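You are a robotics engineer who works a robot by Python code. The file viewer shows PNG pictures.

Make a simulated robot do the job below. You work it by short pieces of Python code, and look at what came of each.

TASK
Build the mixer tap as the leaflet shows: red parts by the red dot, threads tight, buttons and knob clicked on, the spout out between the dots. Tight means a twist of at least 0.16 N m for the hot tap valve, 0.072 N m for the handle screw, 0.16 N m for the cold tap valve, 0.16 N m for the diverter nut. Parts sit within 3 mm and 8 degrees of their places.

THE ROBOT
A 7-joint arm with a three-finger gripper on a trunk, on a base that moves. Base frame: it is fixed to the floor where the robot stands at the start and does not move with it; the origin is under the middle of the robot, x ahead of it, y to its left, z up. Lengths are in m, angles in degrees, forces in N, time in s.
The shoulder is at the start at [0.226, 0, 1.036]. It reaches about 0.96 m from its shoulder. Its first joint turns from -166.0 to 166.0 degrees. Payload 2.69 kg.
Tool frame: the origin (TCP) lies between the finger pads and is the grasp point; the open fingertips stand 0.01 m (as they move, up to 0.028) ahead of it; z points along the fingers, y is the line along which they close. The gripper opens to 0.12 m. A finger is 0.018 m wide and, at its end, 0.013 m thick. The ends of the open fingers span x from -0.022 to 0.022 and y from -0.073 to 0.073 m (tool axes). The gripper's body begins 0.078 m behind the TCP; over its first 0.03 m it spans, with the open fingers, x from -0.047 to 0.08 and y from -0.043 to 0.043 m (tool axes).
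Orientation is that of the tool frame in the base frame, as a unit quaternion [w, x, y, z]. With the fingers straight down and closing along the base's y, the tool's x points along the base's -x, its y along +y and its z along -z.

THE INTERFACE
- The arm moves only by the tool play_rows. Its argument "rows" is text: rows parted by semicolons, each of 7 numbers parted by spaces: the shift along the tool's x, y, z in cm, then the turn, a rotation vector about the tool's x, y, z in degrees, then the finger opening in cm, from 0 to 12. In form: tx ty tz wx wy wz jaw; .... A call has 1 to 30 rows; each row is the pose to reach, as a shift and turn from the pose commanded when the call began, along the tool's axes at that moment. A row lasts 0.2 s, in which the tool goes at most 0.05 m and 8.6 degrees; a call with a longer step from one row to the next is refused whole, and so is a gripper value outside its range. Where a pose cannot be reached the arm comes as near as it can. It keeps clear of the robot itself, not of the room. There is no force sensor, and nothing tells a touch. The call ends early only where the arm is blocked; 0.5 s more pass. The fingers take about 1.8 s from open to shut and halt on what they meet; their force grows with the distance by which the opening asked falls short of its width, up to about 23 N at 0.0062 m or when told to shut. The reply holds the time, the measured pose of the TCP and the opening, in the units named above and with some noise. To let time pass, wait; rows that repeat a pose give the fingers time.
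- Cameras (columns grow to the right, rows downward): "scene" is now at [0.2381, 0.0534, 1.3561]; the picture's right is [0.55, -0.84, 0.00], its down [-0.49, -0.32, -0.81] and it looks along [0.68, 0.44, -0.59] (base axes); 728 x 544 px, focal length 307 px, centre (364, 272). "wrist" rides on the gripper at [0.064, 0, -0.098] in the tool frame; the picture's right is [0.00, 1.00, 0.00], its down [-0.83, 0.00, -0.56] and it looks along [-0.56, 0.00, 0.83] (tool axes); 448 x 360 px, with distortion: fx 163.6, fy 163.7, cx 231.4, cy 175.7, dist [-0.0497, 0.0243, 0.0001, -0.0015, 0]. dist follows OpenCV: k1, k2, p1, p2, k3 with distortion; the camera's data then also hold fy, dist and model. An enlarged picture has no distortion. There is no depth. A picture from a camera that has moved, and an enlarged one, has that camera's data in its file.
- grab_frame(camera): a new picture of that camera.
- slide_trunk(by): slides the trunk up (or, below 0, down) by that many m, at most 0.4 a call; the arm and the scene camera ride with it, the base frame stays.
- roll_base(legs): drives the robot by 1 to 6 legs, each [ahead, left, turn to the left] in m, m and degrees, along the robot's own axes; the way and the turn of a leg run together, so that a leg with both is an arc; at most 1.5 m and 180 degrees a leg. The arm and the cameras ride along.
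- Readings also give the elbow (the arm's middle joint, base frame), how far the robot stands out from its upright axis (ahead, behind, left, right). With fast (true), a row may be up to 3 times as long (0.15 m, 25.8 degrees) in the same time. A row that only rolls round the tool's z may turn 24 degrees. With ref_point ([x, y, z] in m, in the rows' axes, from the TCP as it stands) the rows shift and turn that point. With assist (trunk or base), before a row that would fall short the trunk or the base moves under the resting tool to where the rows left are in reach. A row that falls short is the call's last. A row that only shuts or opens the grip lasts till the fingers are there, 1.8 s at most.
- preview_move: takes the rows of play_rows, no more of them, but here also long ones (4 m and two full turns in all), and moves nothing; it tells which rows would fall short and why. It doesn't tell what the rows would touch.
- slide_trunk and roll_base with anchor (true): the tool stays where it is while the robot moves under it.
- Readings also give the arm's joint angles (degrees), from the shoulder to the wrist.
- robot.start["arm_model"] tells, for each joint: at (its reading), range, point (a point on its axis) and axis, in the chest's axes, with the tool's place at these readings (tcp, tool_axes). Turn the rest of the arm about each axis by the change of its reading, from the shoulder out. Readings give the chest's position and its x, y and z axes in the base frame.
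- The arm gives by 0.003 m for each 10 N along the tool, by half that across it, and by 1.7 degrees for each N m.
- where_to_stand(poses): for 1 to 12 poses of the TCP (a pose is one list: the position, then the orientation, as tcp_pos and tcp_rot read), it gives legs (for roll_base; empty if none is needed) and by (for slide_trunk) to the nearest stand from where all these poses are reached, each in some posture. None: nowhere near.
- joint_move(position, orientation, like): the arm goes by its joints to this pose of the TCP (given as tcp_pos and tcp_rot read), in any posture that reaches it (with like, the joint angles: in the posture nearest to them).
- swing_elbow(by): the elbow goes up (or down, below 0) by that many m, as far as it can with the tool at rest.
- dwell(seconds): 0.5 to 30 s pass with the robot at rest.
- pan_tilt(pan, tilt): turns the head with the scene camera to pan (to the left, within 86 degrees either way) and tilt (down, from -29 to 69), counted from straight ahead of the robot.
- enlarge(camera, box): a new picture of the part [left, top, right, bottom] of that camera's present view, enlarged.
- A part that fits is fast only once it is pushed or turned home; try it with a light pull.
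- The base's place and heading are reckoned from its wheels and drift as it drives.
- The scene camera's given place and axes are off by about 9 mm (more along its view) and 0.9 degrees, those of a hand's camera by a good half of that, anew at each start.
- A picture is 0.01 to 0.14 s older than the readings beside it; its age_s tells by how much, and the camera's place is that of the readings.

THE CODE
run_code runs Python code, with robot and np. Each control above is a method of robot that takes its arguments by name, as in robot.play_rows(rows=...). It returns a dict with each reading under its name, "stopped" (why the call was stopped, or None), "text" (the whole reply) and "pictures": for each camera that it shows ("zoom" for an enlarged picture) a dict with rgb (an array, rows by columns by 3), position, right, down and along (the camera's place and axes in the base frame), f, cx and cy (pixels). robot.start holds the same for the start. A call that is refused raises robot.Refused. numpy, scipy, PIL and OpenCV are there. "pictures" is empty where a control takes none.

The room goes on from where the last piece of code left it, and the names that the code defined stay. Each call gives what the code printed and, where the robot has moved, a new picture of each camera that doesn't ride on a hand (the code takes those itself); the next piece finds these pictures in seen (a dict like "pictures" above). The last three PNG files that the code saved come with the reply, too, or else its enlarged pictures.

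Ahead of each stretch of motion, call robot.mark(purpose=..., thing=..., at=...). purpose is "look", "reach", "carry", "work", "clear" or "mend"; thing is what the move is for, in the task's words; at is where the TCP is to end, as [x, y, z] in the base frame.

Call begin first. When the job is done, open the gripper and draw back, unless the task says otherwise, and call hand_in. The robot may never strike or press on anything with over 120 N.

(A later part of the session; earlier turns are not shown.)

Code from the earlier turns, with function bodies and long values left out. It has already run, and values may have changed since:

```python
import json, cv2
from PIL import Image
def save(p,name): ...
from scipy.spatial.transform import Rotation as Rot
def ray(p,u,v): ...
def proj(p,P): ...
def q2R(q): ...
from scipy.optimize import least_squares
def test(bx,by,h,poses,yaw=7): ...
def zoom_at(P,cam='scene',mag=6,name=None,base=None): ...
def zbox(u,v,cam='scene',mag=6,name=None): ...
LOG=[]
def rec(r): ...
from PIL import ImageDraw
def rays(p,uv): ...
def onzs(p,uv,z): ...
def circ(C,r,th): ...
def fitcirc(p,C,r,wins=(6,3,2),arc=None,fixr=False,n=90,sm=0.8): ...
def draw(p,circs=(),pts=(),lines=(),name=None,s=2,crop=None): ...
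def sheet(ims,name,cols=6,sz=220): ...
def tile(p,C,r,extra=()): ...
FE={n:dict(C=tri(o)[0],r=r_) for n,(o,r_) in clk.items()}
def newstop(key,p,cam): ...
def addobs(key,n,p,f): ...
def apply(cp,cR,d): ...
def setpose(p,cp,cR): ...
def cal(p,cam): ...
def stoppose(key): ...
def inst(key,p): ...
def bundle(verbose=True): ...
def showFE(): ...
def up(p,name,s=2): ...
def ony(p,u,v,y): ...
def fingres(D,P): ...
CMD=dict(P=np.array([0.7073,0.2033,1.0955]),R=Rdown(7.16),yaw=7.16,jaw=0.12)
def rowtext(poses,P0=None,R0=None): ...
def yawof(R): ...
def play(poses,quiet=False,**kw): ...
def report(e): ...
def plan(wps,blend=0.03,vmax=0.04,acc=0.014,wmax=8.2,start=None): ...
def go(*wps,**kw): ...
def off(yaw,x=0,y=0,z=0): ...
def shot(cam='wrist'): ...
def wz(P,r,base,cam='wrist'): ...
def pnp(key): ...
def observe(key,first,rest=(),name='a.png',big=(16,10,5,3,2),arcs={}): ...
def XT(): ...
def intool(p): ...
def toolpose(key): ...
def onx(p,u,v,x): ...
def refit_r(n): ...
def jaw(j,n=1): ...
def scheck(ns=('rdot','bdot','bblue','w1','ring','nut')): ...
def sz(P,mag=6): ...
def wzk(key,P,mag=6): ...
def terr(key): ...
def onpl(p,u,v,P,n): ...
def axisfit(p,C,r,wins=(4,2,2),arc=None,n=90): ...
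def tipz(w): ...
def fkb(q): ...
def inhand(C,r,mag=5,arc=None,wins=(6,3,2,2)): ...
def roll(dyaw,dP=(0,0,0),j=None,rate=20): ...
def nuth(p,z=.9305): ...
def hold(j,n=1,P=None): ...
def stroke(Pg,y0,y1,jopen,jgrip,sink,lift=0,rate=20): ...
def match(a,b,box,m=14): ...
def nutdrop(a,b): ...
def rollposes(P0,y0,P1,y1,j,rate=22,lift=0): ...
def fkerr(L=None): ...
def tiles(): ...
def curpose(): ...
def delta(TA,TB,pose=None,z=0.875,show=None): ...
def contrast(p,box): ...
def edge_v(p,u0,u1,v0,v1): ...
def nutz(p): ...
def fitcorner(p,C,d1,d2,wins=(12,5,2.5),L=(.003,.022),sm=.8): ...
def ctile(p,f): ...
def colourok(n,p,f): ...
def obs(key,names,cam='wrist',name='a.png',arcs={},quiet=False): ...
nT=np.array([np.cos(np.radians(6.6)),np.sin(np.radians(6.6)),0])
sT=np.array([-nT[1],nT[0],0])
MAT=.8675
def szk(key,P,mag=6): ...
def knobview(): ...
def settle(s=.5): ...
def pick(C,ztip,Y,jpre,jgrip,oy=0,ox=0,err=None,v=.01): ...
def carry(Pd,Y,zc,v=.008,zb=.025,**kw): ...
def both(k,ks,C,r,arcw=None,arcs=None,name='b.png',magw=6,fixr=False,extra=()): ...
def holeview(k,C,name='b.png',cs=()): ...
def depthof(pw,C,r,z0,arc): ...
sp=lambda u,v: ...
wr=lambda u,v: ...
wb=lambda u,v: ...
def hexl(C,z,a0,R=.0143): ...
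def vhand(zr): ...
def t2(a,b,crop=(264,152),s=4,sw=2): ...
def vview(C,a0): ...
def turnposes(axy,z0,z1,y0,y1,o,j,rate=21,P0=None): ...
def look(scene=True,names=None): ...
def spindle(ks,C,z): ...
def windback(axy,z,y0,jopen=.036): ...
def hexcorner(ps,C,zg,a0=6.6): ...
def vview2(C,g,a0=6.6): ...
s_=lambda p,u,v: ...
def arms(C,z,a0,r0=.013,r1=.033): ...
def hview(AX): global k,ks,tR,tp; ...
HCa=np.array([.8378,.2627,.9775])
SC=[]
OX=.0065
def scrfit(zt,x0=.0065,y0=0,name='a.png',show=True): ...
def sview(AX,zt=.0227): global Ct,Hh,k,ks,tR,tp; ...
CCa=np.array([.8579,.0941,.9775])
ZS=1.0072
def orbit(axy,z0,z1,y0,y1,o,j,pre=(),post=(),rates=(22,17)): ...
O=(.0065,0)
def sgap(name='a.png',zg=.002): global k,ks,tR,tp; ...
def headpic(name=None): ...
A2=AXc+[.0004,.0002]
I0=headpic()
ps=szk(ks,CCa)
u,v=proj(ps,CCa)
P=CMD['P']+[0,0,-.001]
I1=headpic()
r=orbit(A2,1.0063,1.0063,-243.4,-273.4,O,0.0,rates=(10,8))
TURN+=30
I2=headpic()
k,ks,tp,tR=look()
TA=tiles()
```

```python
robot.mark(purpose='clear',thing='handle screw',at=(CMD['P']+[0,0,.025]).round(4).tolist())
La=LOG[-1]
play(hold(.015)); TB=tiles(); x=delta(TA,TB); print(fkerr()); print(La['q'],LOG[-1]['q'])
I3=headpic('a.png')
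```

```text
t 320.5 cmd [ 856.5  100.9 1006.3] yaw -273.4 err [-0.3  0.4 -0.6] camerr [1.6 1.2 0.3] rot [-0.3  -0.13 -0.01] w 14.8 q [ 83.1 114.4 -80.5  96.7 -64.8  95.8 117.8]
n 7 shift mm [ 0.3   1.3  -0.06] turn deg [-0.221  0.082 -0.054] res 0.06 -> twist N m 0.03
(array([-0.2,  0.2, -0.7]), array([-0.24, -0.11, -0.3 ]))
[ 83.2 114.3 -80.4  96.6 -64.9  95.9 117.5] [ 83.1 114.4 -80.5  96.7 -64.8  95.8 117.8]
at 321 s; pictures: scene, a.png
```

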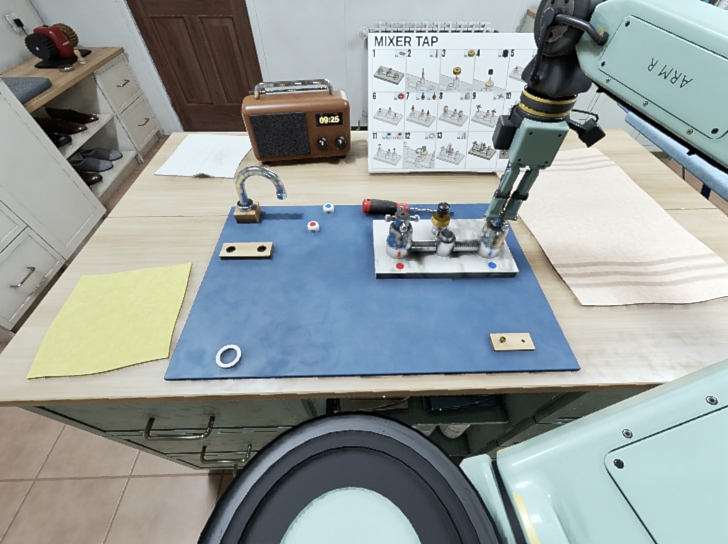

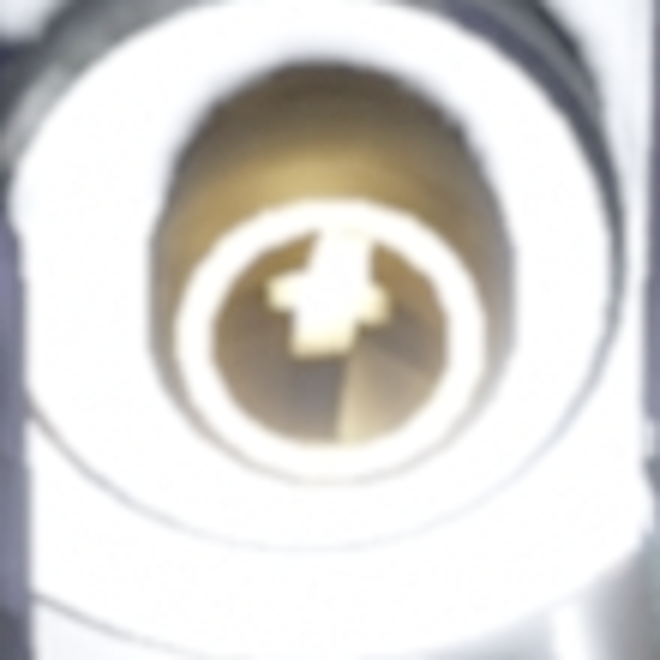

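```python
sheet([(str(i),Image.fromarray(t['rgb'])) for i,t in enumerate(TA+TB)],'a.png',cols=5,sz=300)
def delta2(TA,TB,pose=None,z=0.8675,name=None):
    cp,cR=pose or curpose(); Pw=[];xy=[];ims=[]
    def nrm(p):
        g=cv2.cvtColor(p['rgb'],cv2.COLOR_RGB2GRAY).astype(np.float32); g=np.log(g+12); h=cv2.GaussianBlur(g,(0,0),1.0)-cv2.GaussianBlur(g,(0,0),8)
        return np.clip(128+h*330,0,255).astype(np.uint8)
    for a,b in zip(TA,TB):
        A,B=nrm(a),nrm(b)
        pts=cv2.goodFeaturesToTrack(A,200,0.004,9,blockSize=9)
        if pts is None: continue
        kw=dict(winSize=(25,25),maxLevel=2,criteria=(3,50,.001))
        q,st,er=cv2.calcOpticalFlowPyrLK(A,B,pts,None,**kw); bk,_,_=cv2.calcOpticalFlowPyrLK(B,A,q,None,**kw)
        pts,q,bk=pts[:,0]+.5,q[:,0]+.5,bk[:,0]+.5; pa=setpose(a,cp,cR); P=onzs(pa,pts,z)
        un=(pts[:,0]-a['cx'])/a['f']*163.6+231.4; vn=(pts[:,1]-a['cy'])/a['f']*163.6+175.7
        grip=(vn>250)|((vn>100)&(np.abs(un-235)<55+(vn-125)*0.62))
        ok=(st[:,0]==1)&(np.linalg.norm(bk-pts,axis=1)<.1)&(er[:,0]<8)&~grip&(P[:,0]>.57)&(P[:,0]<1.15)&(pts.min(1)>14)&(pts[:,0]<A.shape[1]-14)&(pts[:,1]<A.shape[0]-14)
        Pw+=list(P[ok]); xy+=list((q[ok]-[b['cx'],b['cy']])/b['f'])
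        im=Image.fromarray(A).convert('RGB'); d=ImageDraw.Draw(im)
        for u,w in zip(pts[ok],q[ok]): d.line([tuple(u),tuple(u+(w-u)*3)],fill=(255,0,0)); d.ellipse([u[0]-2,u[1]-2,u[0]+2,u[1]+2],fill=(0,255,0))
        ims.append(('',im))
    if name: sheet(ims,name,cols=3,sz=440)
    Pw,xy=np.array(Pw),np.array(xy)
    def f(x,I=slice(None)):
        R=Rot.from_rotvec(x[3:]/1e3).as_matrix(); c=CMD['P']+x[:3]/1e3+R@(cp-CMD['P']); q=(Pw[I]-c)@(R@cR); return ((q[:,:2]/q[:,2:]-xy[I])*400).ravel()
    so=least_squares(f,np.zeros(6),loss='cauchy',f_scale=.15); rg=np.random.default_rng(0)
    sd=np.std([least_squares(f,so.x,loss='cauchy',f_scale=.15,args=(rg.integers(0,len(Pw),len(Pw)),)).x[5] for _ in range(20)])
    print('n',len(Pw),'shift mm',so.x[:3].round(2),'turn deg',np.degrees(so.x[3:]/1e3).round(3),'res',np.median(np.abs(so.fun)).round(2),'-> twist N m %.3f +- %.3f'%(-np.degrees(so.x[5]/1e3)/1.7,np.degrees(sd/1e3)/1.7)); return so.x
x=delta2(TA,TB,name='b.png')
```

```text
n 154 shift mm [-0.29  0.43 -0.17] turn deg [ 0.032 -0.031 -0.119] res 0.38 -> twist N m 0.070 +- 0.003
at 321 s; pictures: a.png, b.png
```

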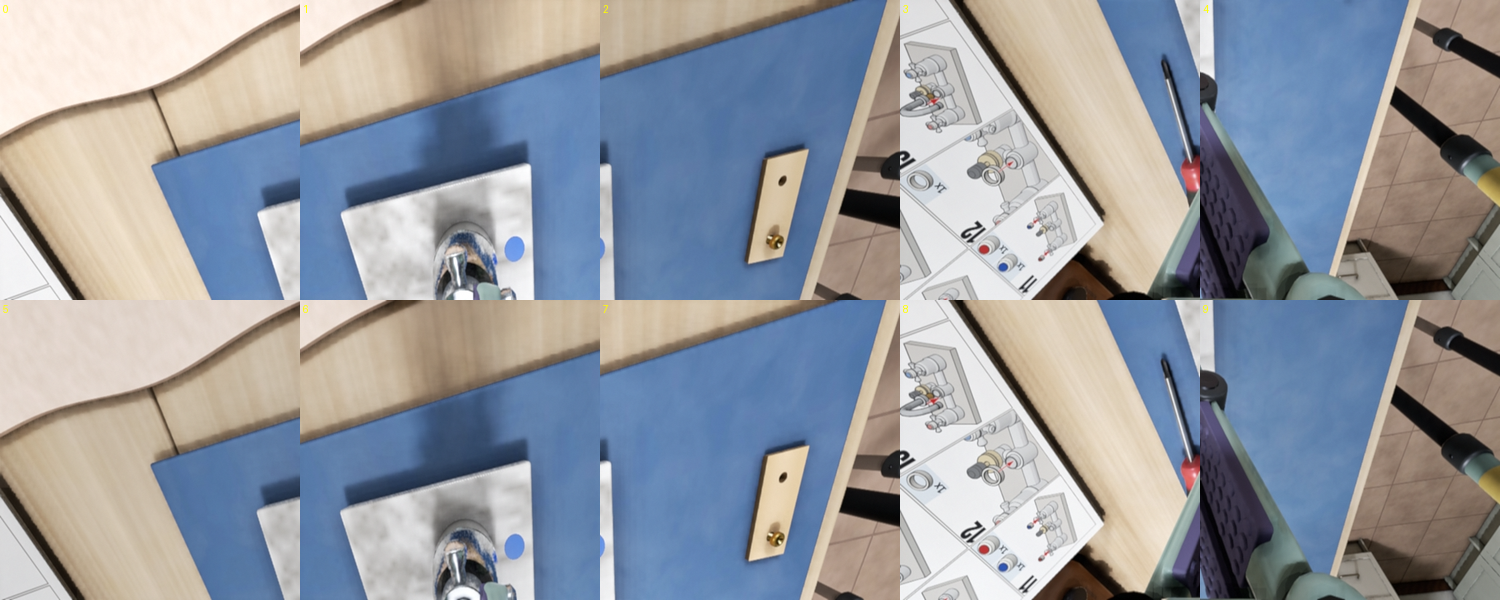

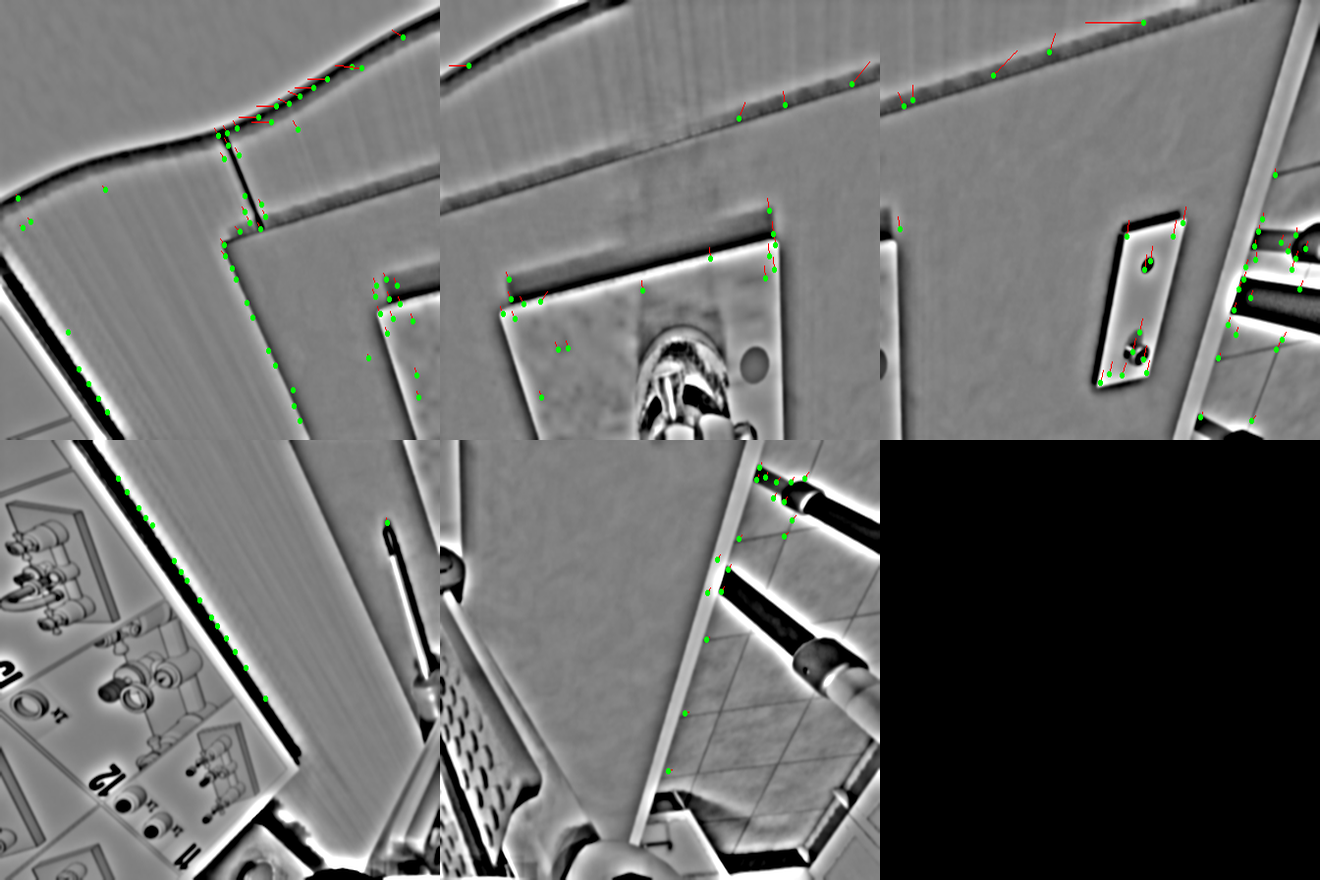

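```python
print(nT,sT,{n:np.round(FE[n]['P'] if isinstance(FE[n],dict) else FE[n],4) for n in ['cFR','cFL','cBR','cBL']} if 0 else '')
print(type(FE), list(FE.keys())); print(FE['cFR'])
def depthP(pa,pts):
    out=[]
    for u,v in pts:
        o,d=ray(pa,u,v); Q=None
        if d[2]<-1e-3:
            T=o+d*(MAT-o[2])/d[2]; S_=o+d*(.888-o[2])/d[2]; a=(S_[:2]-np.array([.8471,.1782]))@nT[:2]; b=(S_[:2]-np.array([.8471,.1782]))@sT[:2]
            tn=(T[:2]-np.array([.8471,.1782]))@nT[:2]
            if -.062<a<.085 and abs(b)<.137: Q=S_
            elif tn<-.305: Q=o+d*(0-o[2])/d[2]
            elif tn<.305: Q=T
        if Q is None:
            n=np.r_[nT[:2],-.25]; P0=np.r_[np.array([.8471,.1782])+.31*nT[:2],MAT]; t=((P0-o)@n)/(d@n); Q=o+d*(t if 0<t<1 else 2.)
        out.append(Q)
    return np.array(out)
def delta3(TA,TB,pose=None,name=None):
    cp,cR=pose or curpose(); Pw=[];xy=[];Wm=[];ims=[]
    def nrm(p):
        g=cv2.cvtColor(p['rgb'],cv2.COLOR_RGB2GRAY).astype(np.float32); g=np.log(g+12); h=cv2.GaussianBlur(g,(0,0),1.0)-cv2.GaussianBlur(g,(0,0),8)
        return np.clip(128+h*200,0,255).astype(np.uint8)
    for a,b in zip(TA,TB):
        A,B=nrm(a),nrm(b)
        pts=cv2.goodFeaturesToTrack(A,200,0.01,12,blockSize=11)
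        if pts is None: continue
        kw=dict(winSize=(25,25),maxLevel=2,criteria=(3,50,.001))
        q,st,er=cv2.calcOpticalFlowPyrLK(A,B,pts,None,**kw); bk,_,_=cv2.calcOpticalFlowPyrLK(B,A,q,None,**kw)
        pts,q,bk=pts[:,0]+.5,q[:,0]+.5,bk[:,0]+.5; pa=setpose(a,cp,cR); P=depthP(pa,pts)
        gx=cv2.Sobel(A.astype(np.float32),cv2.CV_32F,1,0)/8; gy=cv2.Sobel(A.astype(np.float32),cv2.CV_32F,0,1)/8
        J=[cv2.blur(m,(25,25)) for m in (gx*gx,gx*gy,gy*gy)]
        un=(pts[:,0]-a['cx'])/a['f']*163.6+231.4; vn=(pts[:,1]-a['cy'])/a['f']*163.6+175.7
        grip=(vn>250)|((vn>100)&(np.abs(un-235)<55+(vn-125)*0.62))
        ok=(st[:,0]==1)&(np.linalg.norm(bk-pts,axis=1)<.1)&(er[:,0]<8)&~grip&(pts.min(1)>14)&(pts[:,0]<A.shape[1]-14)&(pts[:,1]<A.shape[0]-14)
        for p_,q_,P_ in zip(pts[ok],q[ok],P[ok]):
            i,jx=int(p_[1]),int(p_[0]); w,V=np.linalg.eigh(np.array([[J[0][i,jx],J[1][i,jx]],[J[1][i,jx],J[2][i,jx]]]))
            if w[0]<2 or w[0]<.12*w[1]: continue
            Pw.append(P_); xy.append((q_-[b['cx'],b['cy']])/b['f']); Wm.append((V*np.sqrt(w/(w+15))).T)
    Pw,xy,Wm=np.array(Pw),np.array(xy),np.array(Wm)
    def f(x,I=slice(None)):
        R=Rot.from_rotvec(x[3:]/1e3).as_matrix(); c=CMD['P']+x[:3]/1e3+R@(cp-CMD['P']); q=(Pw[I]-c)@(R@cR); return np.einsum('nij,nj->ni',Wm[I],(q[:,:2]/q[:,2:]-xy[I])*400).ravel()
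    so=least_squares(f,np.zeros(6),loss='cauchy',f_scale=.1); rg=np.random.default_rng(0)
    sd=np.std([least_squares(f,so.x,loss='cauchy',f_scale=.1,args=(rg.integers(0,len(Pw),len(Pw)),)).x[5] for _ in range(20)])
    print('n',len(Pw),'shift mm',so.x[:3].round(2),'turn deg',np.degrees(so.x[3:]/1e3).round(3),'res',np.median(np.abs(so.fun)).round(3),'-> twist N m %.3f +- %.3f'%(-np.degrees(so.x[5]/1e3)/1.7,np.degrees(sd/1e3)/1.7)); return so.x
x=delta3(TA,TB)
```

```text
[0.9934 0.1149 0.    ] [-0.1149  0.9934  0.    ] 
<class 'dict'> ['rdot', 'bdot', 'bred', 'bblue', 'w1', 'w2', 'sp1', 'sp2', 'ring', 'nut', 'hot', 'cold', 'div', 'mid', 'sh1', 'sh2', 'cFR', 'cFL', 'cBR', 'cBL', 'ntop', 'hh']
{'C': array([0.8075, 0.0431, 0.8871]), 'r': 0.012, 'd1': array([0.9932, 0.1167, 0.    ]), 'd2': array([-0.1167,  0.9932,  0.    ]), 'sd': array([0.1682, 0.1679, 0.5189])}
n 123 shift mm [-0.02  0.75 -0.07] turn deg [-0.015  0.004 -0.075] res 0.065 -> twist N m 0.044 +- 0.013
at 321 s; pictures: none, as the robot has not moved
```

```python
P=CMD['P'].copy(); R=CMD['R']
robot.mark(purpose='work',thing='handle screw',at=(P+[0,0,.0065]).round(4).tolist())
play(hold(0.0)); T0=tiles(); I0=headpic(); print(fkerr())
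play([(P+[0,0,.0065*t],R,0.0) for t in (.35,.7,1)]); T1=tiles(); I1=headpic(); print(fkerr())
x=delta3(T0,T1)
sheet([('before',I0),('after',I1)],'a.png',cols=2,sz=600)
```

```text
t 321.3 cmd [ 856.5  100.9 1006.3] yaw -273.4 err [-0.2  0.2 -0.9] camerr [1.7 1.  0.1] rot [-0.28 -0.15  0.01] w 8.9 q [ 83.1 114.4 -80.5  96.7 -64.8  95.8 117.7]
(array([-0.2,  0.2, -0.7]), array([-0.24, -0.11, -0.2 ]))
t 322.2 cmd [ 856.5  100.9 1012.8] yaw -273.4 err [ 0.1  0.1 -7.1] camerr [ 0.7 -0.6 -6.3] rot [0.08 0.38 0.11] w 8.9 q [ 82.2 111.2 -77.8  96.1 -67.1  99.3 118.8]
(array([-0.3,  0.3, -5.5]), array([ 0.11,  0.32, -0.19]))
n 120 shift mm [ 0.36 -0.18  0.26] turn deg [0.318 0.53  0.023] res 0.064 -> twist N m -0.013 +- 0.003
at 322 s; pictures: scene, a.png
```

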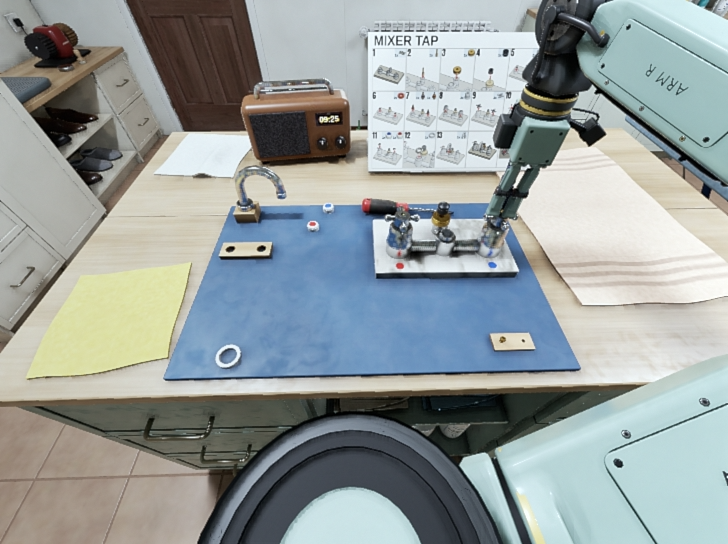

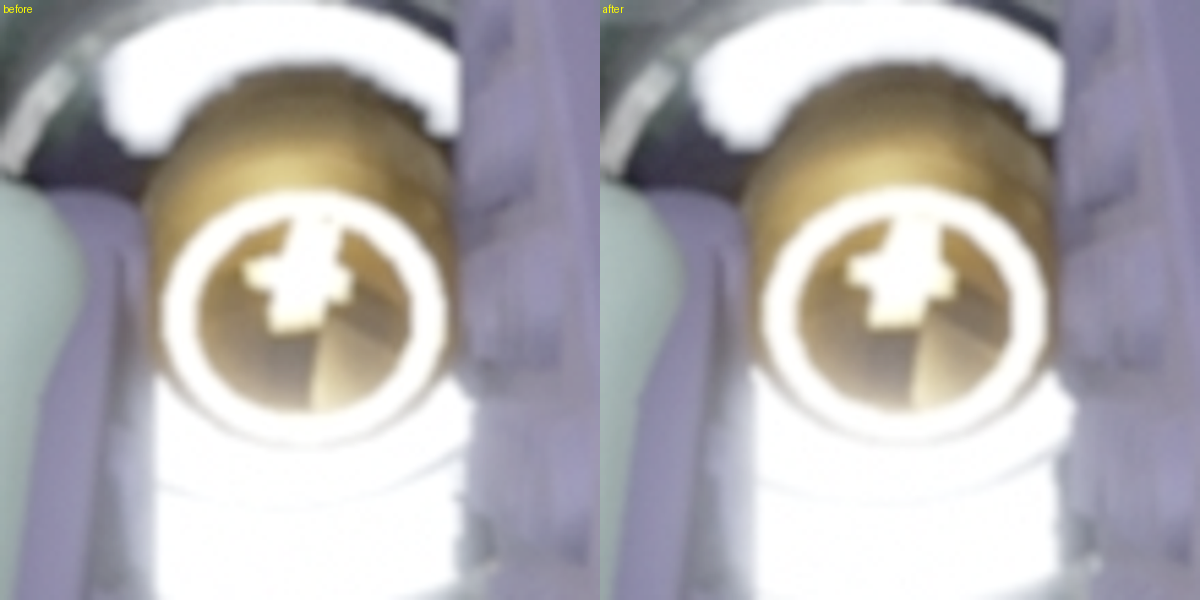

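```python
def cen(im):
    a=np.asarray(im).astype(float); m=(a.min(2)>235).astype(np.uint8); n,lab,st,ce=cv2.connectedComponentsWithStats(m)
    return [(st[i].tolist()) for i in range(1,n) if st[i,4]>1500]
ims=[]
for t,im in (('end of turn',I2),('released',I3),('regripped',I0),('pulled',I1)):
    c=cen(im); print(t,c)
    b=[s for s in c if 100<s[2]<150 and 100<s[3]<160][0]; cx,cy=b[0]+b[2]/2,b[1]+b[3]/2+45
    a=np.asarray(im.crop((int(cx-150),int(cy-150),int(cx+150),int(cy+150)))).astype(float); a=np.clip((a-110)/145,0,1)*255
    ims.append((t,Image.fromarray(a.astype(np.uint8))))
sheet(ims,'a.png',cols=2,sz=600)
```

```text
end of turn [[131, 50, 367, 131, 24055], [172, 264, 344, 396, 74829]]
Traceback (most recent call last):
  File "code165", line 7, in <module>
    b=[s for s in c if 100<s[2]<150 and 100<s[3]<160][0]; cx,cy=b[0]+b[2]/2,b[1]+b[3]/2+45
      ~~~~~~~~~~~~~~~~~~~~~~~~~~~~~~~~~~~~~~~~~~~~~~~^^^
IndexError: list index out of range
at 322 s; pictures: none, as the robot has not moved
```

```python
ims=[]
for t,im,(cx,cy) in (('end of turn',I2,(305*1.1,360*1.1)),('released',I3,(331,340)),('regripped',I0,(305*1.1,316*1.1)),('pulled',I1,(305*1.1,314*1.1))):
    a=np.asarray(im.crop((int(cx-160),int(cy-160),int(cx+160),int(cy+160)))).astype(float); a=np.clip((a-110)/145,0,1)*255
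    ims.append((t,Image.fromarray(a.astype(np.uint8))))
sheet(ims,'a.png',cols=2,sz=600)
```

```text
at 322 s; pictures: a.png
```

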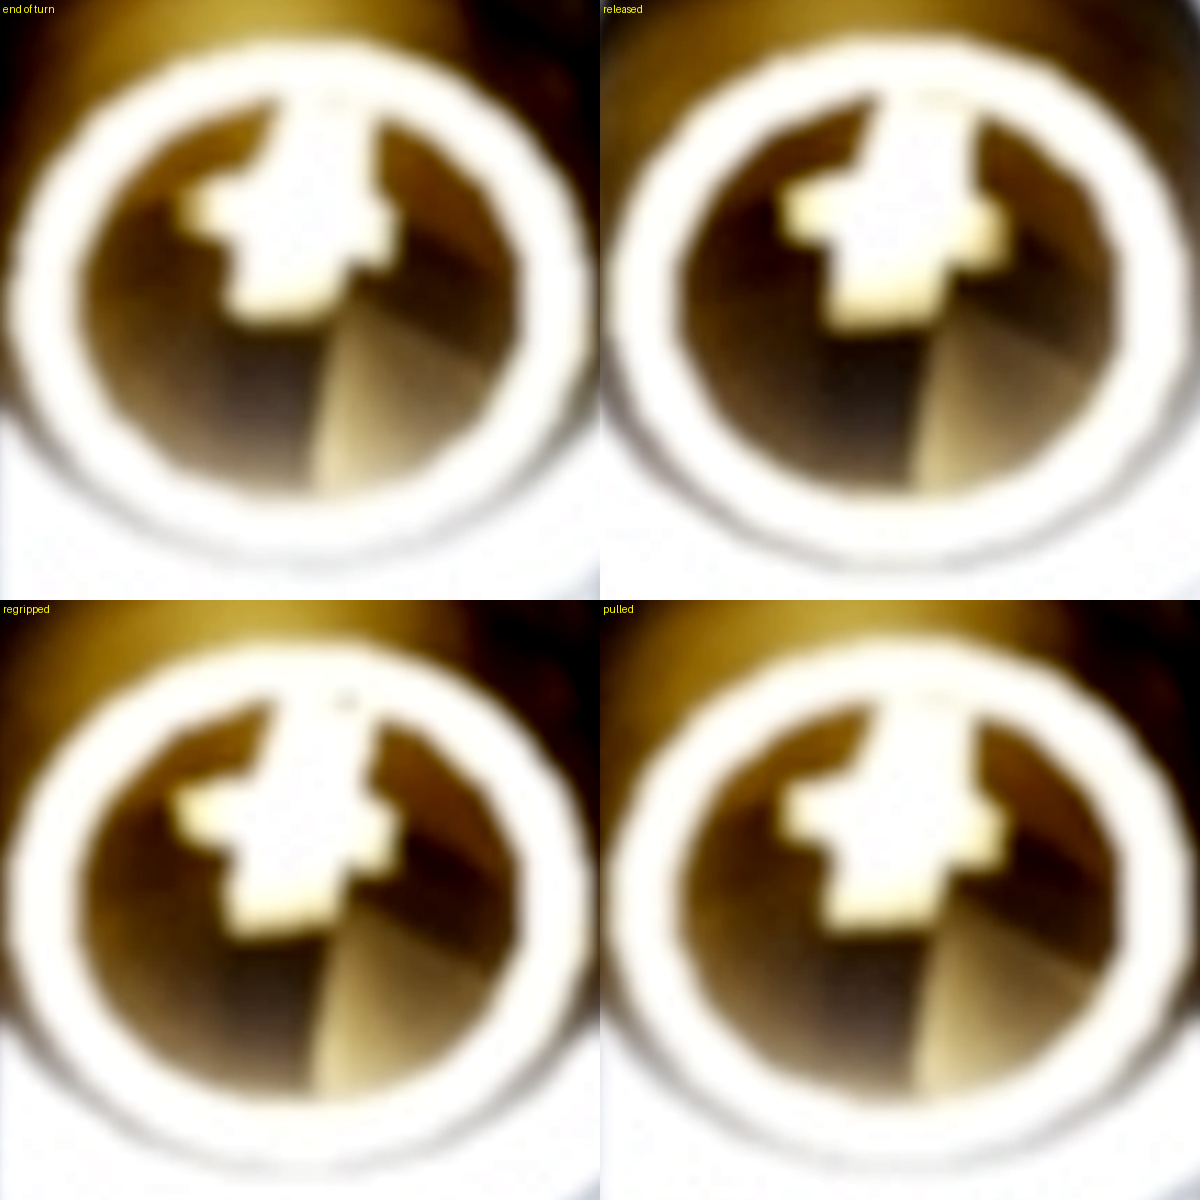

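```python
P=CMD['P'].copy(); R=CMD['R']
robot.mark(purpose='clear',thing='handle screw',at=(P+[0,0,.015]).round(4).tolist())
play([(P,R,.017)],quiet=True)
Y=-135.; S=SC[0]
Ph=np.r_[S[:2],.9180]-off(Y,OX,0)-[.0006,-.0005,0]
robot.mark(purpose='reach',thing='handle screw',at=Ph.round(4).tolist())
go((P+[0,0,.018],-270,.017,.02),(np.r_[.77,.098,1.03],-225,.017),(np.r_[Ph[:2],.975],-155,.017),(Ph,Y,.017,.012),blend=.03)
print(fkerr())
k,ks,tp,tR=look(); pw,a,b=scrfit(tp[2]-.8843)
ps=szk(ks,CCa); u,v=proj(ps,CCa); draw(ps,[],crop=[u-120,v-80,u+120,v+120],s=4,name='b.png')
```

```text
t 327.2 cmd [664.8  91.1 918. ] yaw -135.0 err [-1.2  0.8 -1.3] camerr [ 0.5  0.2 -1.9] rot [0.37 0.04 0.2 ] w 16.8 q [113.2  98.3 -72.3 133.4 -71.5  96.7 -15.1]
(array([-0. , -0. , -1.3]), array([ 0.26, -0.04, -0.11]))
no landmarks
W100 tool-cmd [ 0.53  0.19 -1.86] [0.37 0.04 0.2 ]
top rim [ 6.47 -0.48 32.84] 0.62 bottom rim [ 6.38  0.4  36.14] 0.57
at 327 s; pictures: scene, a.png, b.png
```

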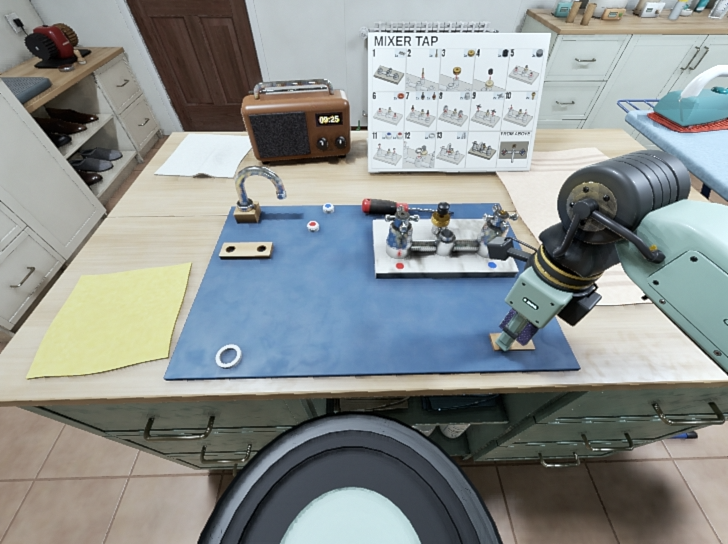

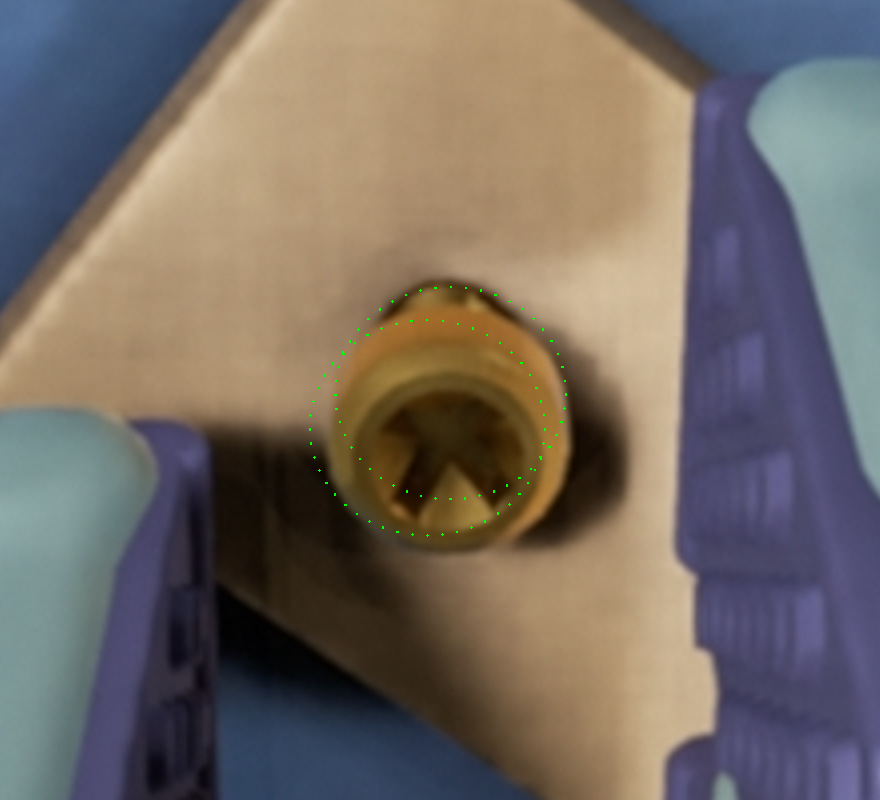

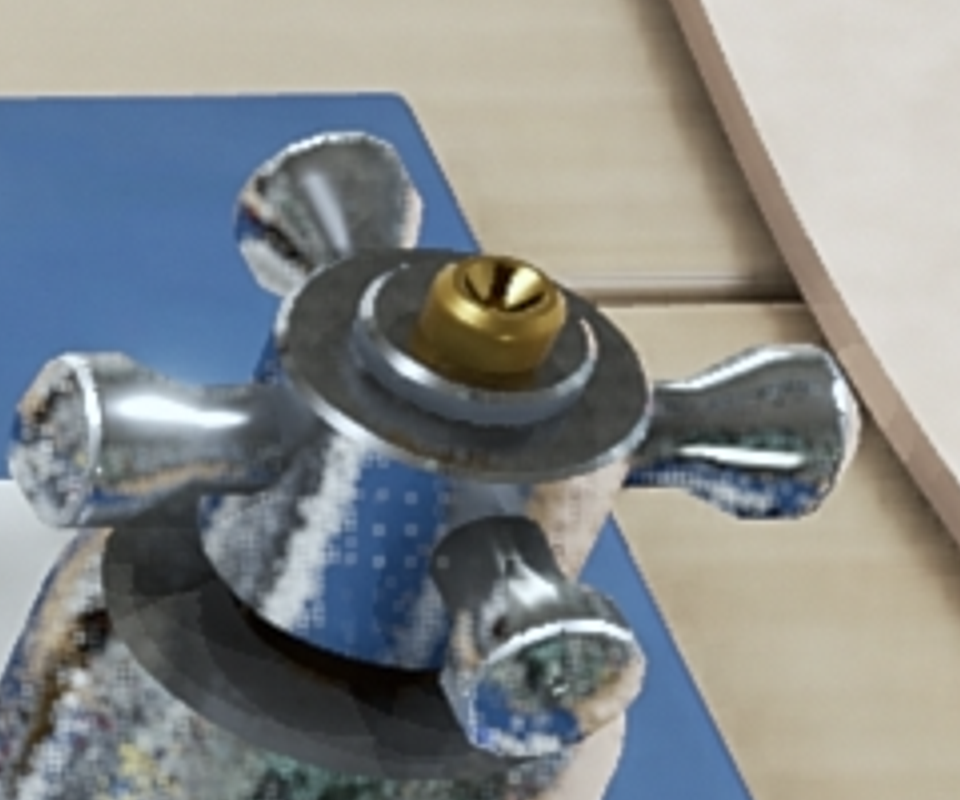

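```python
Pg=CMD['P']+off(Y,-.0006,.0003); Pg[2]=.9087
robot.mark(purpose='reach',thing='handle screw',at=Pg.round(4).tolist())
go((Pg,Y,.013,.005))
print(fkerr())
k,ks,tp,tR=look(); pw,a,b=scrfit(tp[2]-.8843,x0=.006)
```

```text
t 328.2 cmd [664.6  90.5 908.7] yaw -135.0 err [-0.4 -0.8 -1.8] camerr [ 1.9 -0.  -0.9] rot [-0.06 -0.18  0.11] w 12.9 q [113.3  97.8 -73.5 133.9 -72.9  96.2 -15. ]
(array([ 0.2, -0.5, -0.4]), array([-0.01, -0.05, -0.17]))
no landmarks
W101 tool-cmd [ 1.94 -0.04 -0.89] [-0.06 -0.18  0.11]
top rim [ 6.6  -0.91 24.51] 0.95 bottom rim [ 6.68 -0.85 27.81] 1.0
at 328 s; pictures: scene, a.png
```

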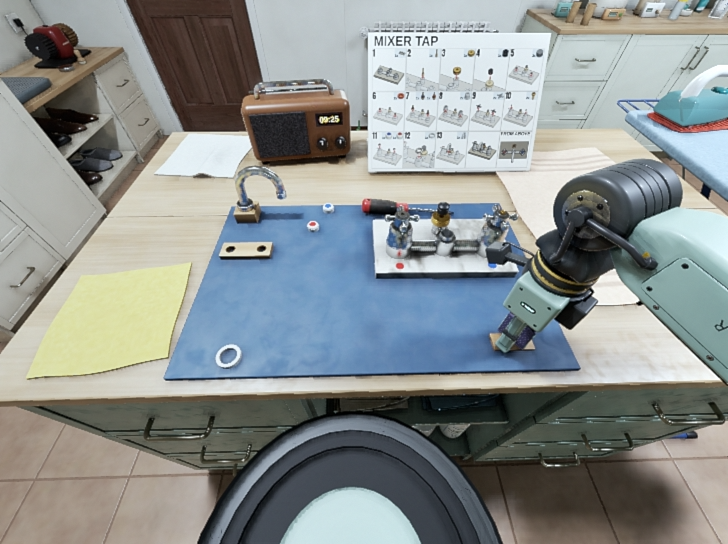

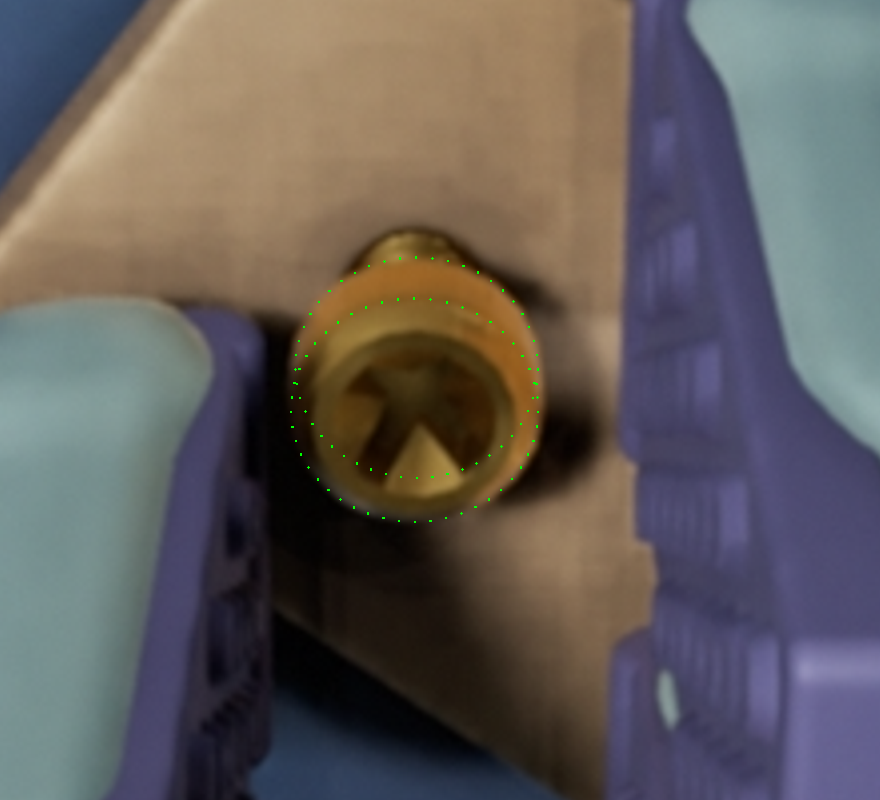

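```python
Pg=CMD['P']+off(Y,0,-.0008,.0004)
robot.mark(purpose='reach',thing='handle screw',at=Pg.round(4).tolist())
play([(Pg,CMD['R'],.013)]*3)
k,ks,tp,tR=look(); pw,a,b=scrfit(tp[2]-.8843,name='b.png')
if .0052<b[0]<.0077 and abs(b[1])<.0009:
    play(hold(.002)); print(fkerr()); k,ks,tp,tR=look(); ZT=tp[2]-.8843; pw,a,b=scrfit(ZT)
```

```text
t 328.9 cmd [664.   91.1 908.3] yaw -135.0 err [-0.2  0.2  0. ] camerr [ 0.7 -0.3 -1. ] rot [-0.05 -0.11  0.14] w 12.9 q [113.4  97.8 -73.4 134.2 -72.8  96.2 -14.8]
no landmarks
W102 tool-cmd [ 0.73 -0.32 -1.05] [-0.05 -0.11  0.14]
top rim [ 7.06  0.53 23.95] 0.82 bottom rim [ 7.08  0.59 27.25] 1.0
t 329.7 cmd [664.   91.1 908.3] yaw -135.0 err [-0.2  0.2 -0.1] camerr [ 0.7 -0.3 -1. ] rot [-0.05 -0.11  0.15] w 9.0 q [113.4  97.8 -73.4 134.2 -72.8  96.2 -14.9]
(array([-0.5,  0.2,  0. ]), array([-0.03, -0.04, -0.06]))
no landmarks
W103 tool-cmd [ 0.72 -0.31 -1.05] [-0.05 -0.11  0.15]
top rim [ 7.03  0.13 23.95] 1.0 bottom rim [ 7.05  0.15 27.25] 0.95
at 330 s; pictures: scene, b.png, a.png
```

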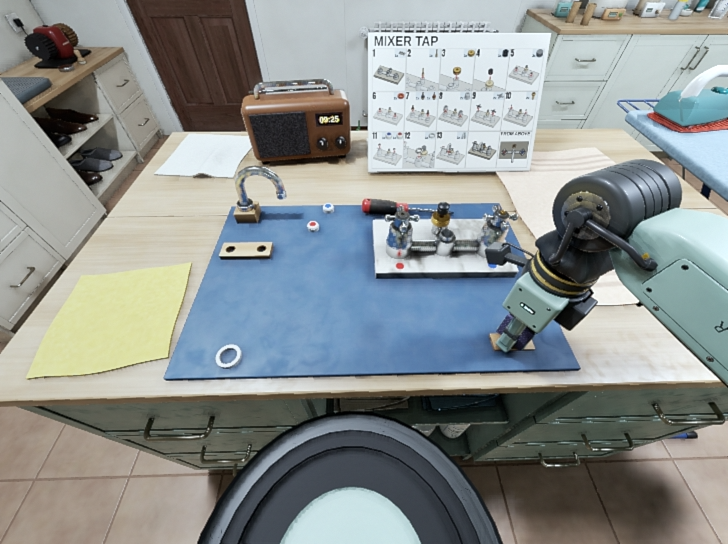

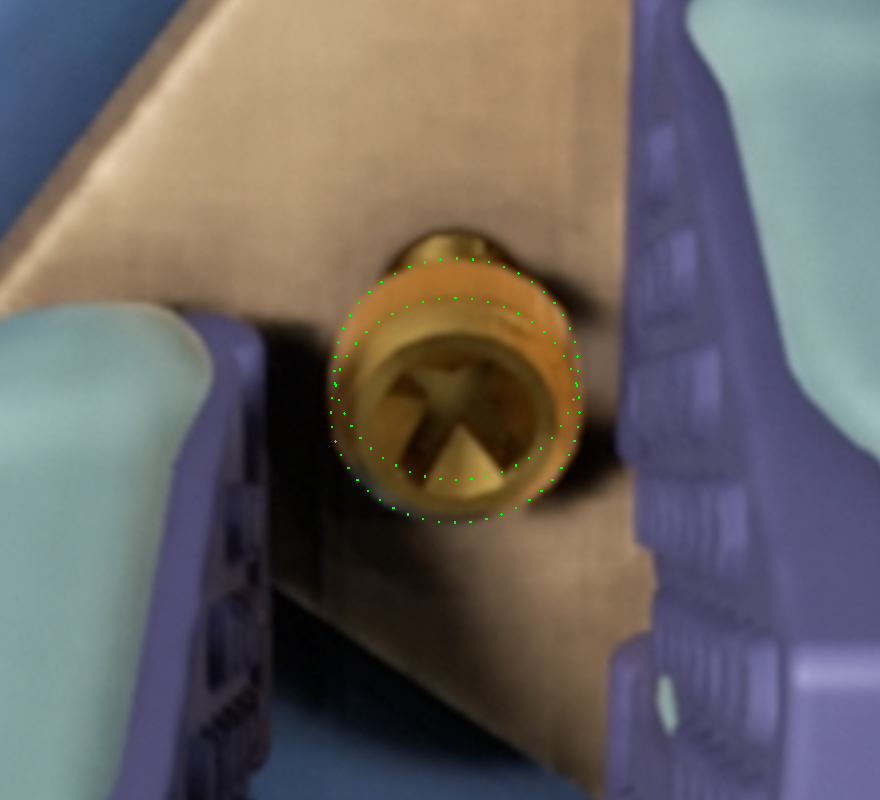

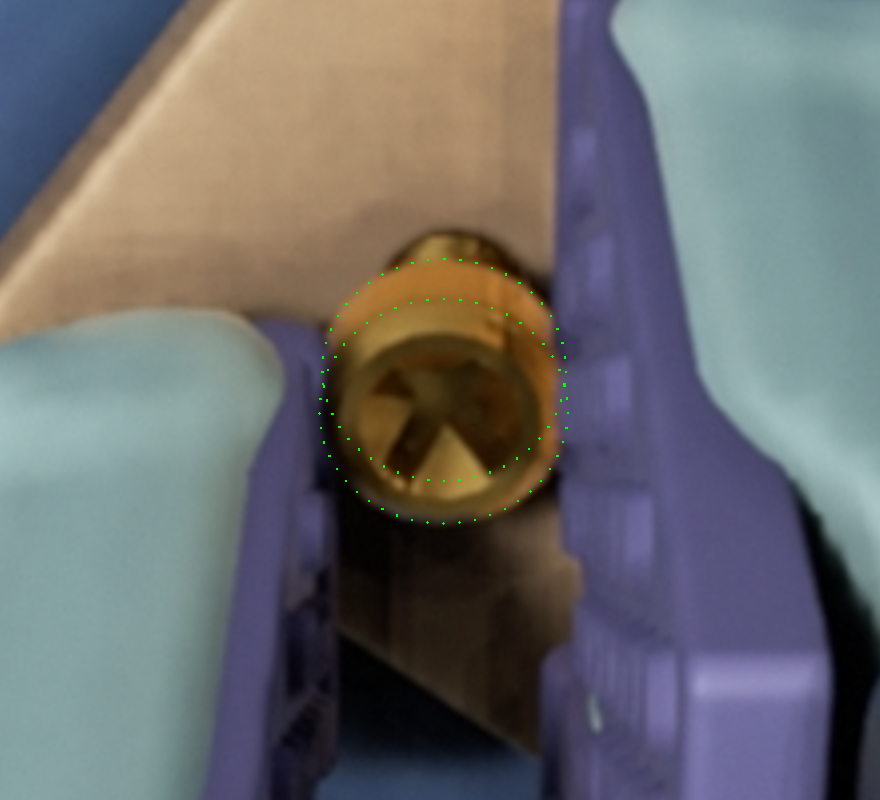

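```python
Y2=6.6; SO=np.array([.00705,0.0001])
Pd=np.r_[HCa[:2],1.0208]-off(Y2,*SO)-[.0008,-.0002,0]
robot.mark(purpose='carry',thing='handle screw',at=(Pd-[0,0,.012]).round(4).tolist())
P=CMD['P'].copy(); j=.002
go((P+[0,0,.016],Y,j,.008),(P+[.008,.008,.08],Y+25,j,.035),(np.r_[.76,.18,1.036],-50,j),(np.r_[Pd[:2],1.036],Y2,j,.03),(Pd,Y2,j,.007),blend=.028)
Y=Y2; R=CMD['R']
print(fkerr())
k,ks,tp,tR=look()
pw,a,b=scrfit(ZT,x0=.007)
Ct=tp+tR@np.array([b[0],b[1],ZT])
ps=szk(ks,Ct-[0,0,.012]); u,v=proj(ps,Ct-[0,0,.012])
draw(ps,[(Ct-[0,0,.0045],.0044),(Ct-[0,0,.016],.0025),(HCa,.008),(HCa,.003)],crop=[u-70,v-60,u+70,v+70],s=7,name='b.png')
pw=wzk(k,HCa); u,v=proj(pw,HCa); draw(pw,[(HCa,.008),(HCa,.003),(Ct-[0,0,.016],.0025)],name='c.png',s=5,crop=[u-90,v-80,u+90,v+100])
print((Ct-HCa)*1e3)
```

```text
t 334.4 cmd [ 844.   263.6 1020.8] yaw 6.6 err [ 1.3  0.9 -0.2] camerr [-0.4  1.5 -0.8] rot [-0.08 -0.06  0.12] w 8.8 q [  66.9  106.7  -69.   105.5  -67.7  104.8 -134.6]
(array([-0.1,  1.2, -0.7]), array([-0.13, -0.03, -0.22]))
{'rdot': 0.2, 'bdot': 0.1, 'bred': 0.1, 'bblue': 0.0, 'cBR': 0.2}
W104 tool-cmd [ 0.7   0.81 -0.96] [-0.11 -0.08  0.06]
top rim [ 7.21  0.06 23.95] 0.78 bottom rim [ 7.09  0.02 27.25] 0.97
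[-0.0998  0.8787 19.3802]
at 334 s; pictures: scene, a.png, b.png, c.png
```

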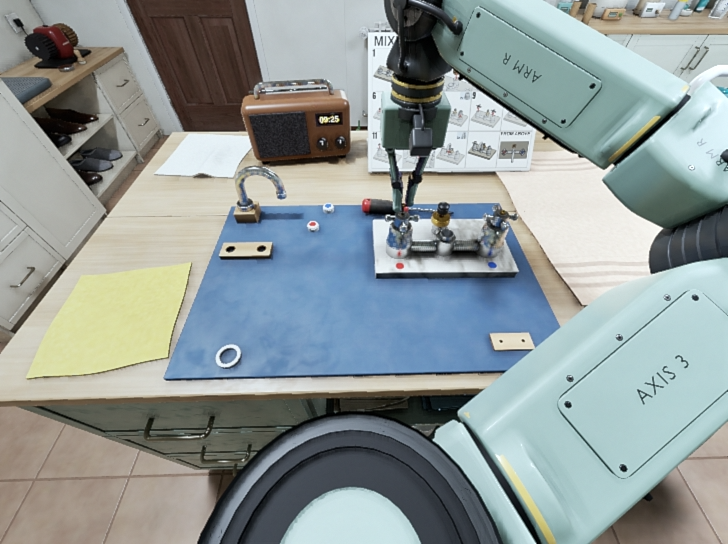

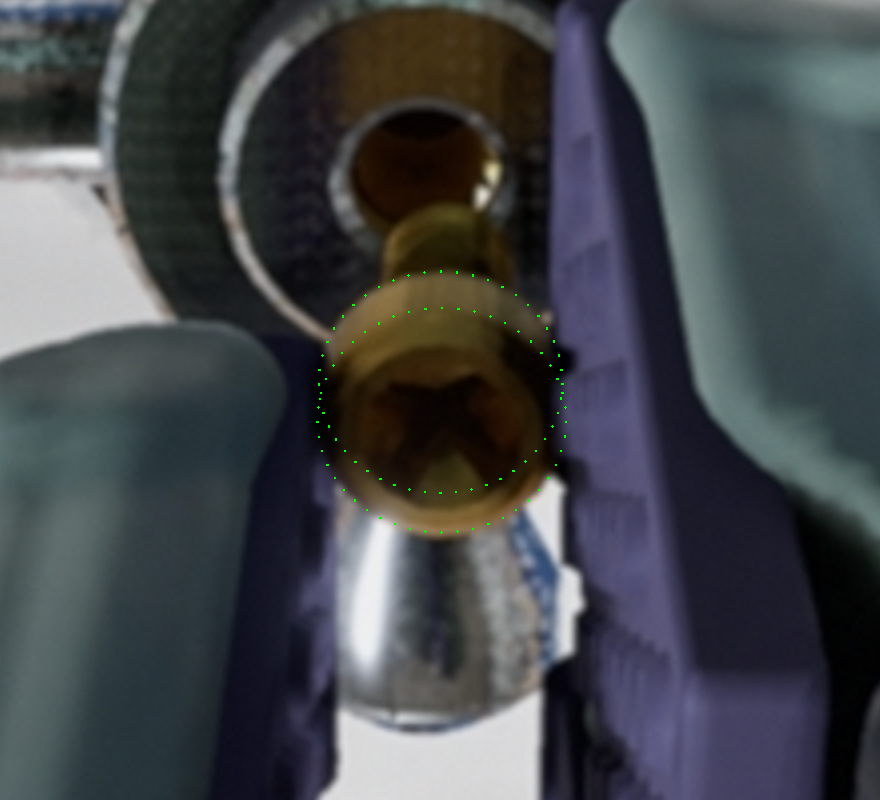

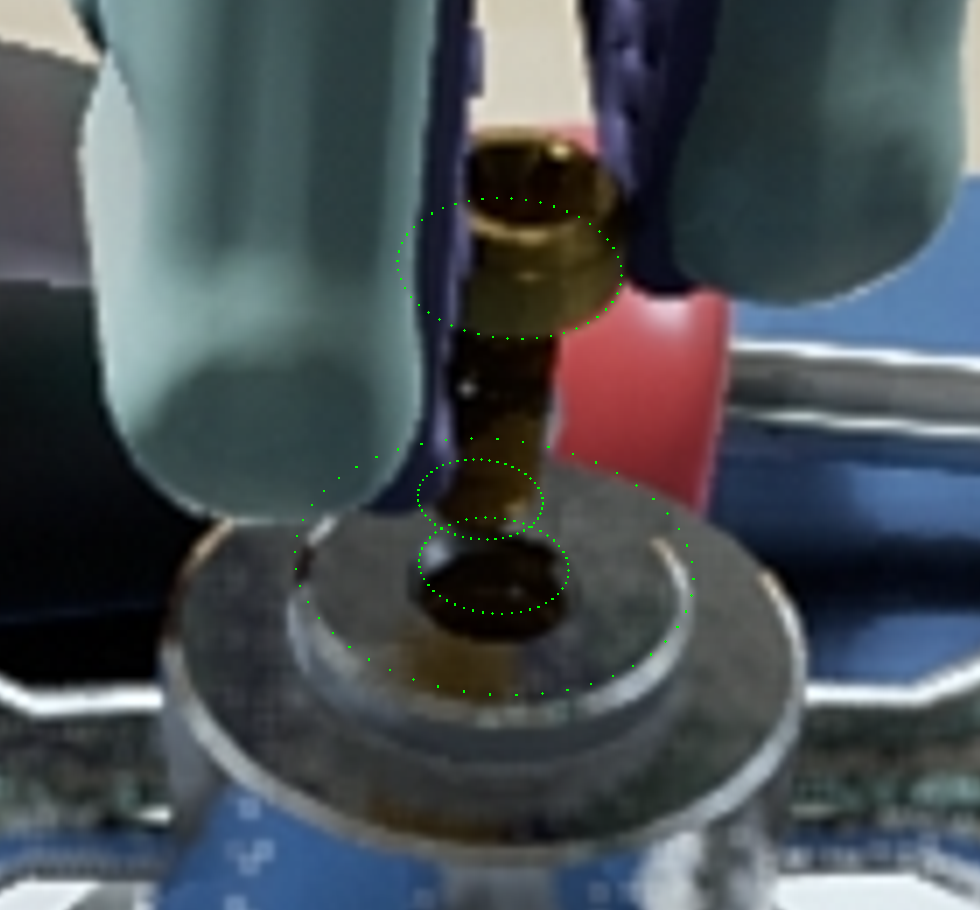

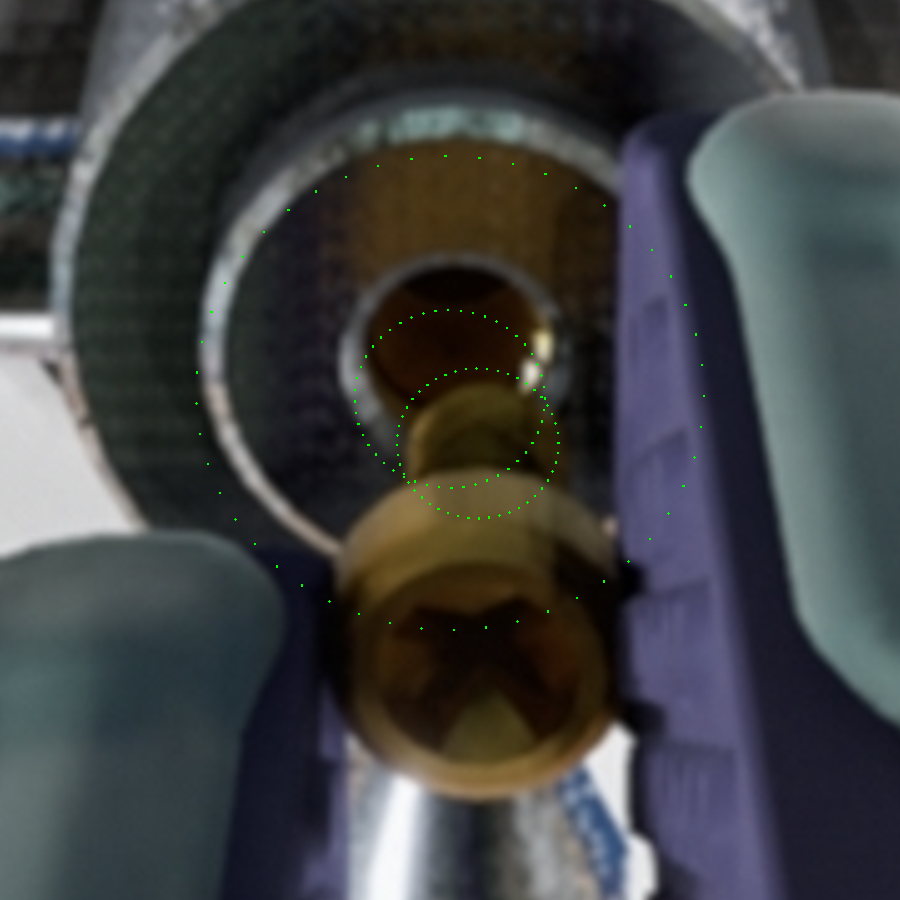

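```python
Hh0=np.array([.8362,.2625,.9775])
P=CMD['P'].copy(); d=np.array([-.0015,-.0011,-.005]); Pd=P+d
robot.mark(purpose='carry',thing='handle screw',at=Pd.round(4).tolist())
play([(P+d*[.8,.8,.15],R,j),(P+d*[1,1,.45],R,j),(P+d*[1,1,.8],R,j),(Pd,R,j)])
print(fkerr()); sview(Hh0,ZT)
```

```text
t 335.5 cmd [ 842.5  262.5 1015.8] yaw 6.6 err [ 0.5  0.8 -1.7] camerr [ 0.4 -0.9 -1.2] rot [-0.12  0.05  0.07] w 8.8 q [  67.5  106.3  -69.2  106.3  -68.   104.5 -134.6]
(array([-0.5, -0.3, -0.4]), array([-0.18, -0.03, -0.24]))
{'rdot': 0.1, 'bdot': 0.1, 'bred': 0.2, 'bblue': 0.2, 'cBR': 0.4}
W105 tool-cmd [ 0.6  -0.26 -0.78] [-0.11 -0.02 -0.01]
top rim [ 6.98 -0.01 23.95] 0.8 bottom rim [ 7.08  0.01 27.25] 1.0
boss [836.52 262.46 977.1 ] 0.72 in tool [ 6.52  1.03 37.92] head-boss [-0.44 -1.04 14.97]
at 335 s; pictures: scene, a.png, b.png
```

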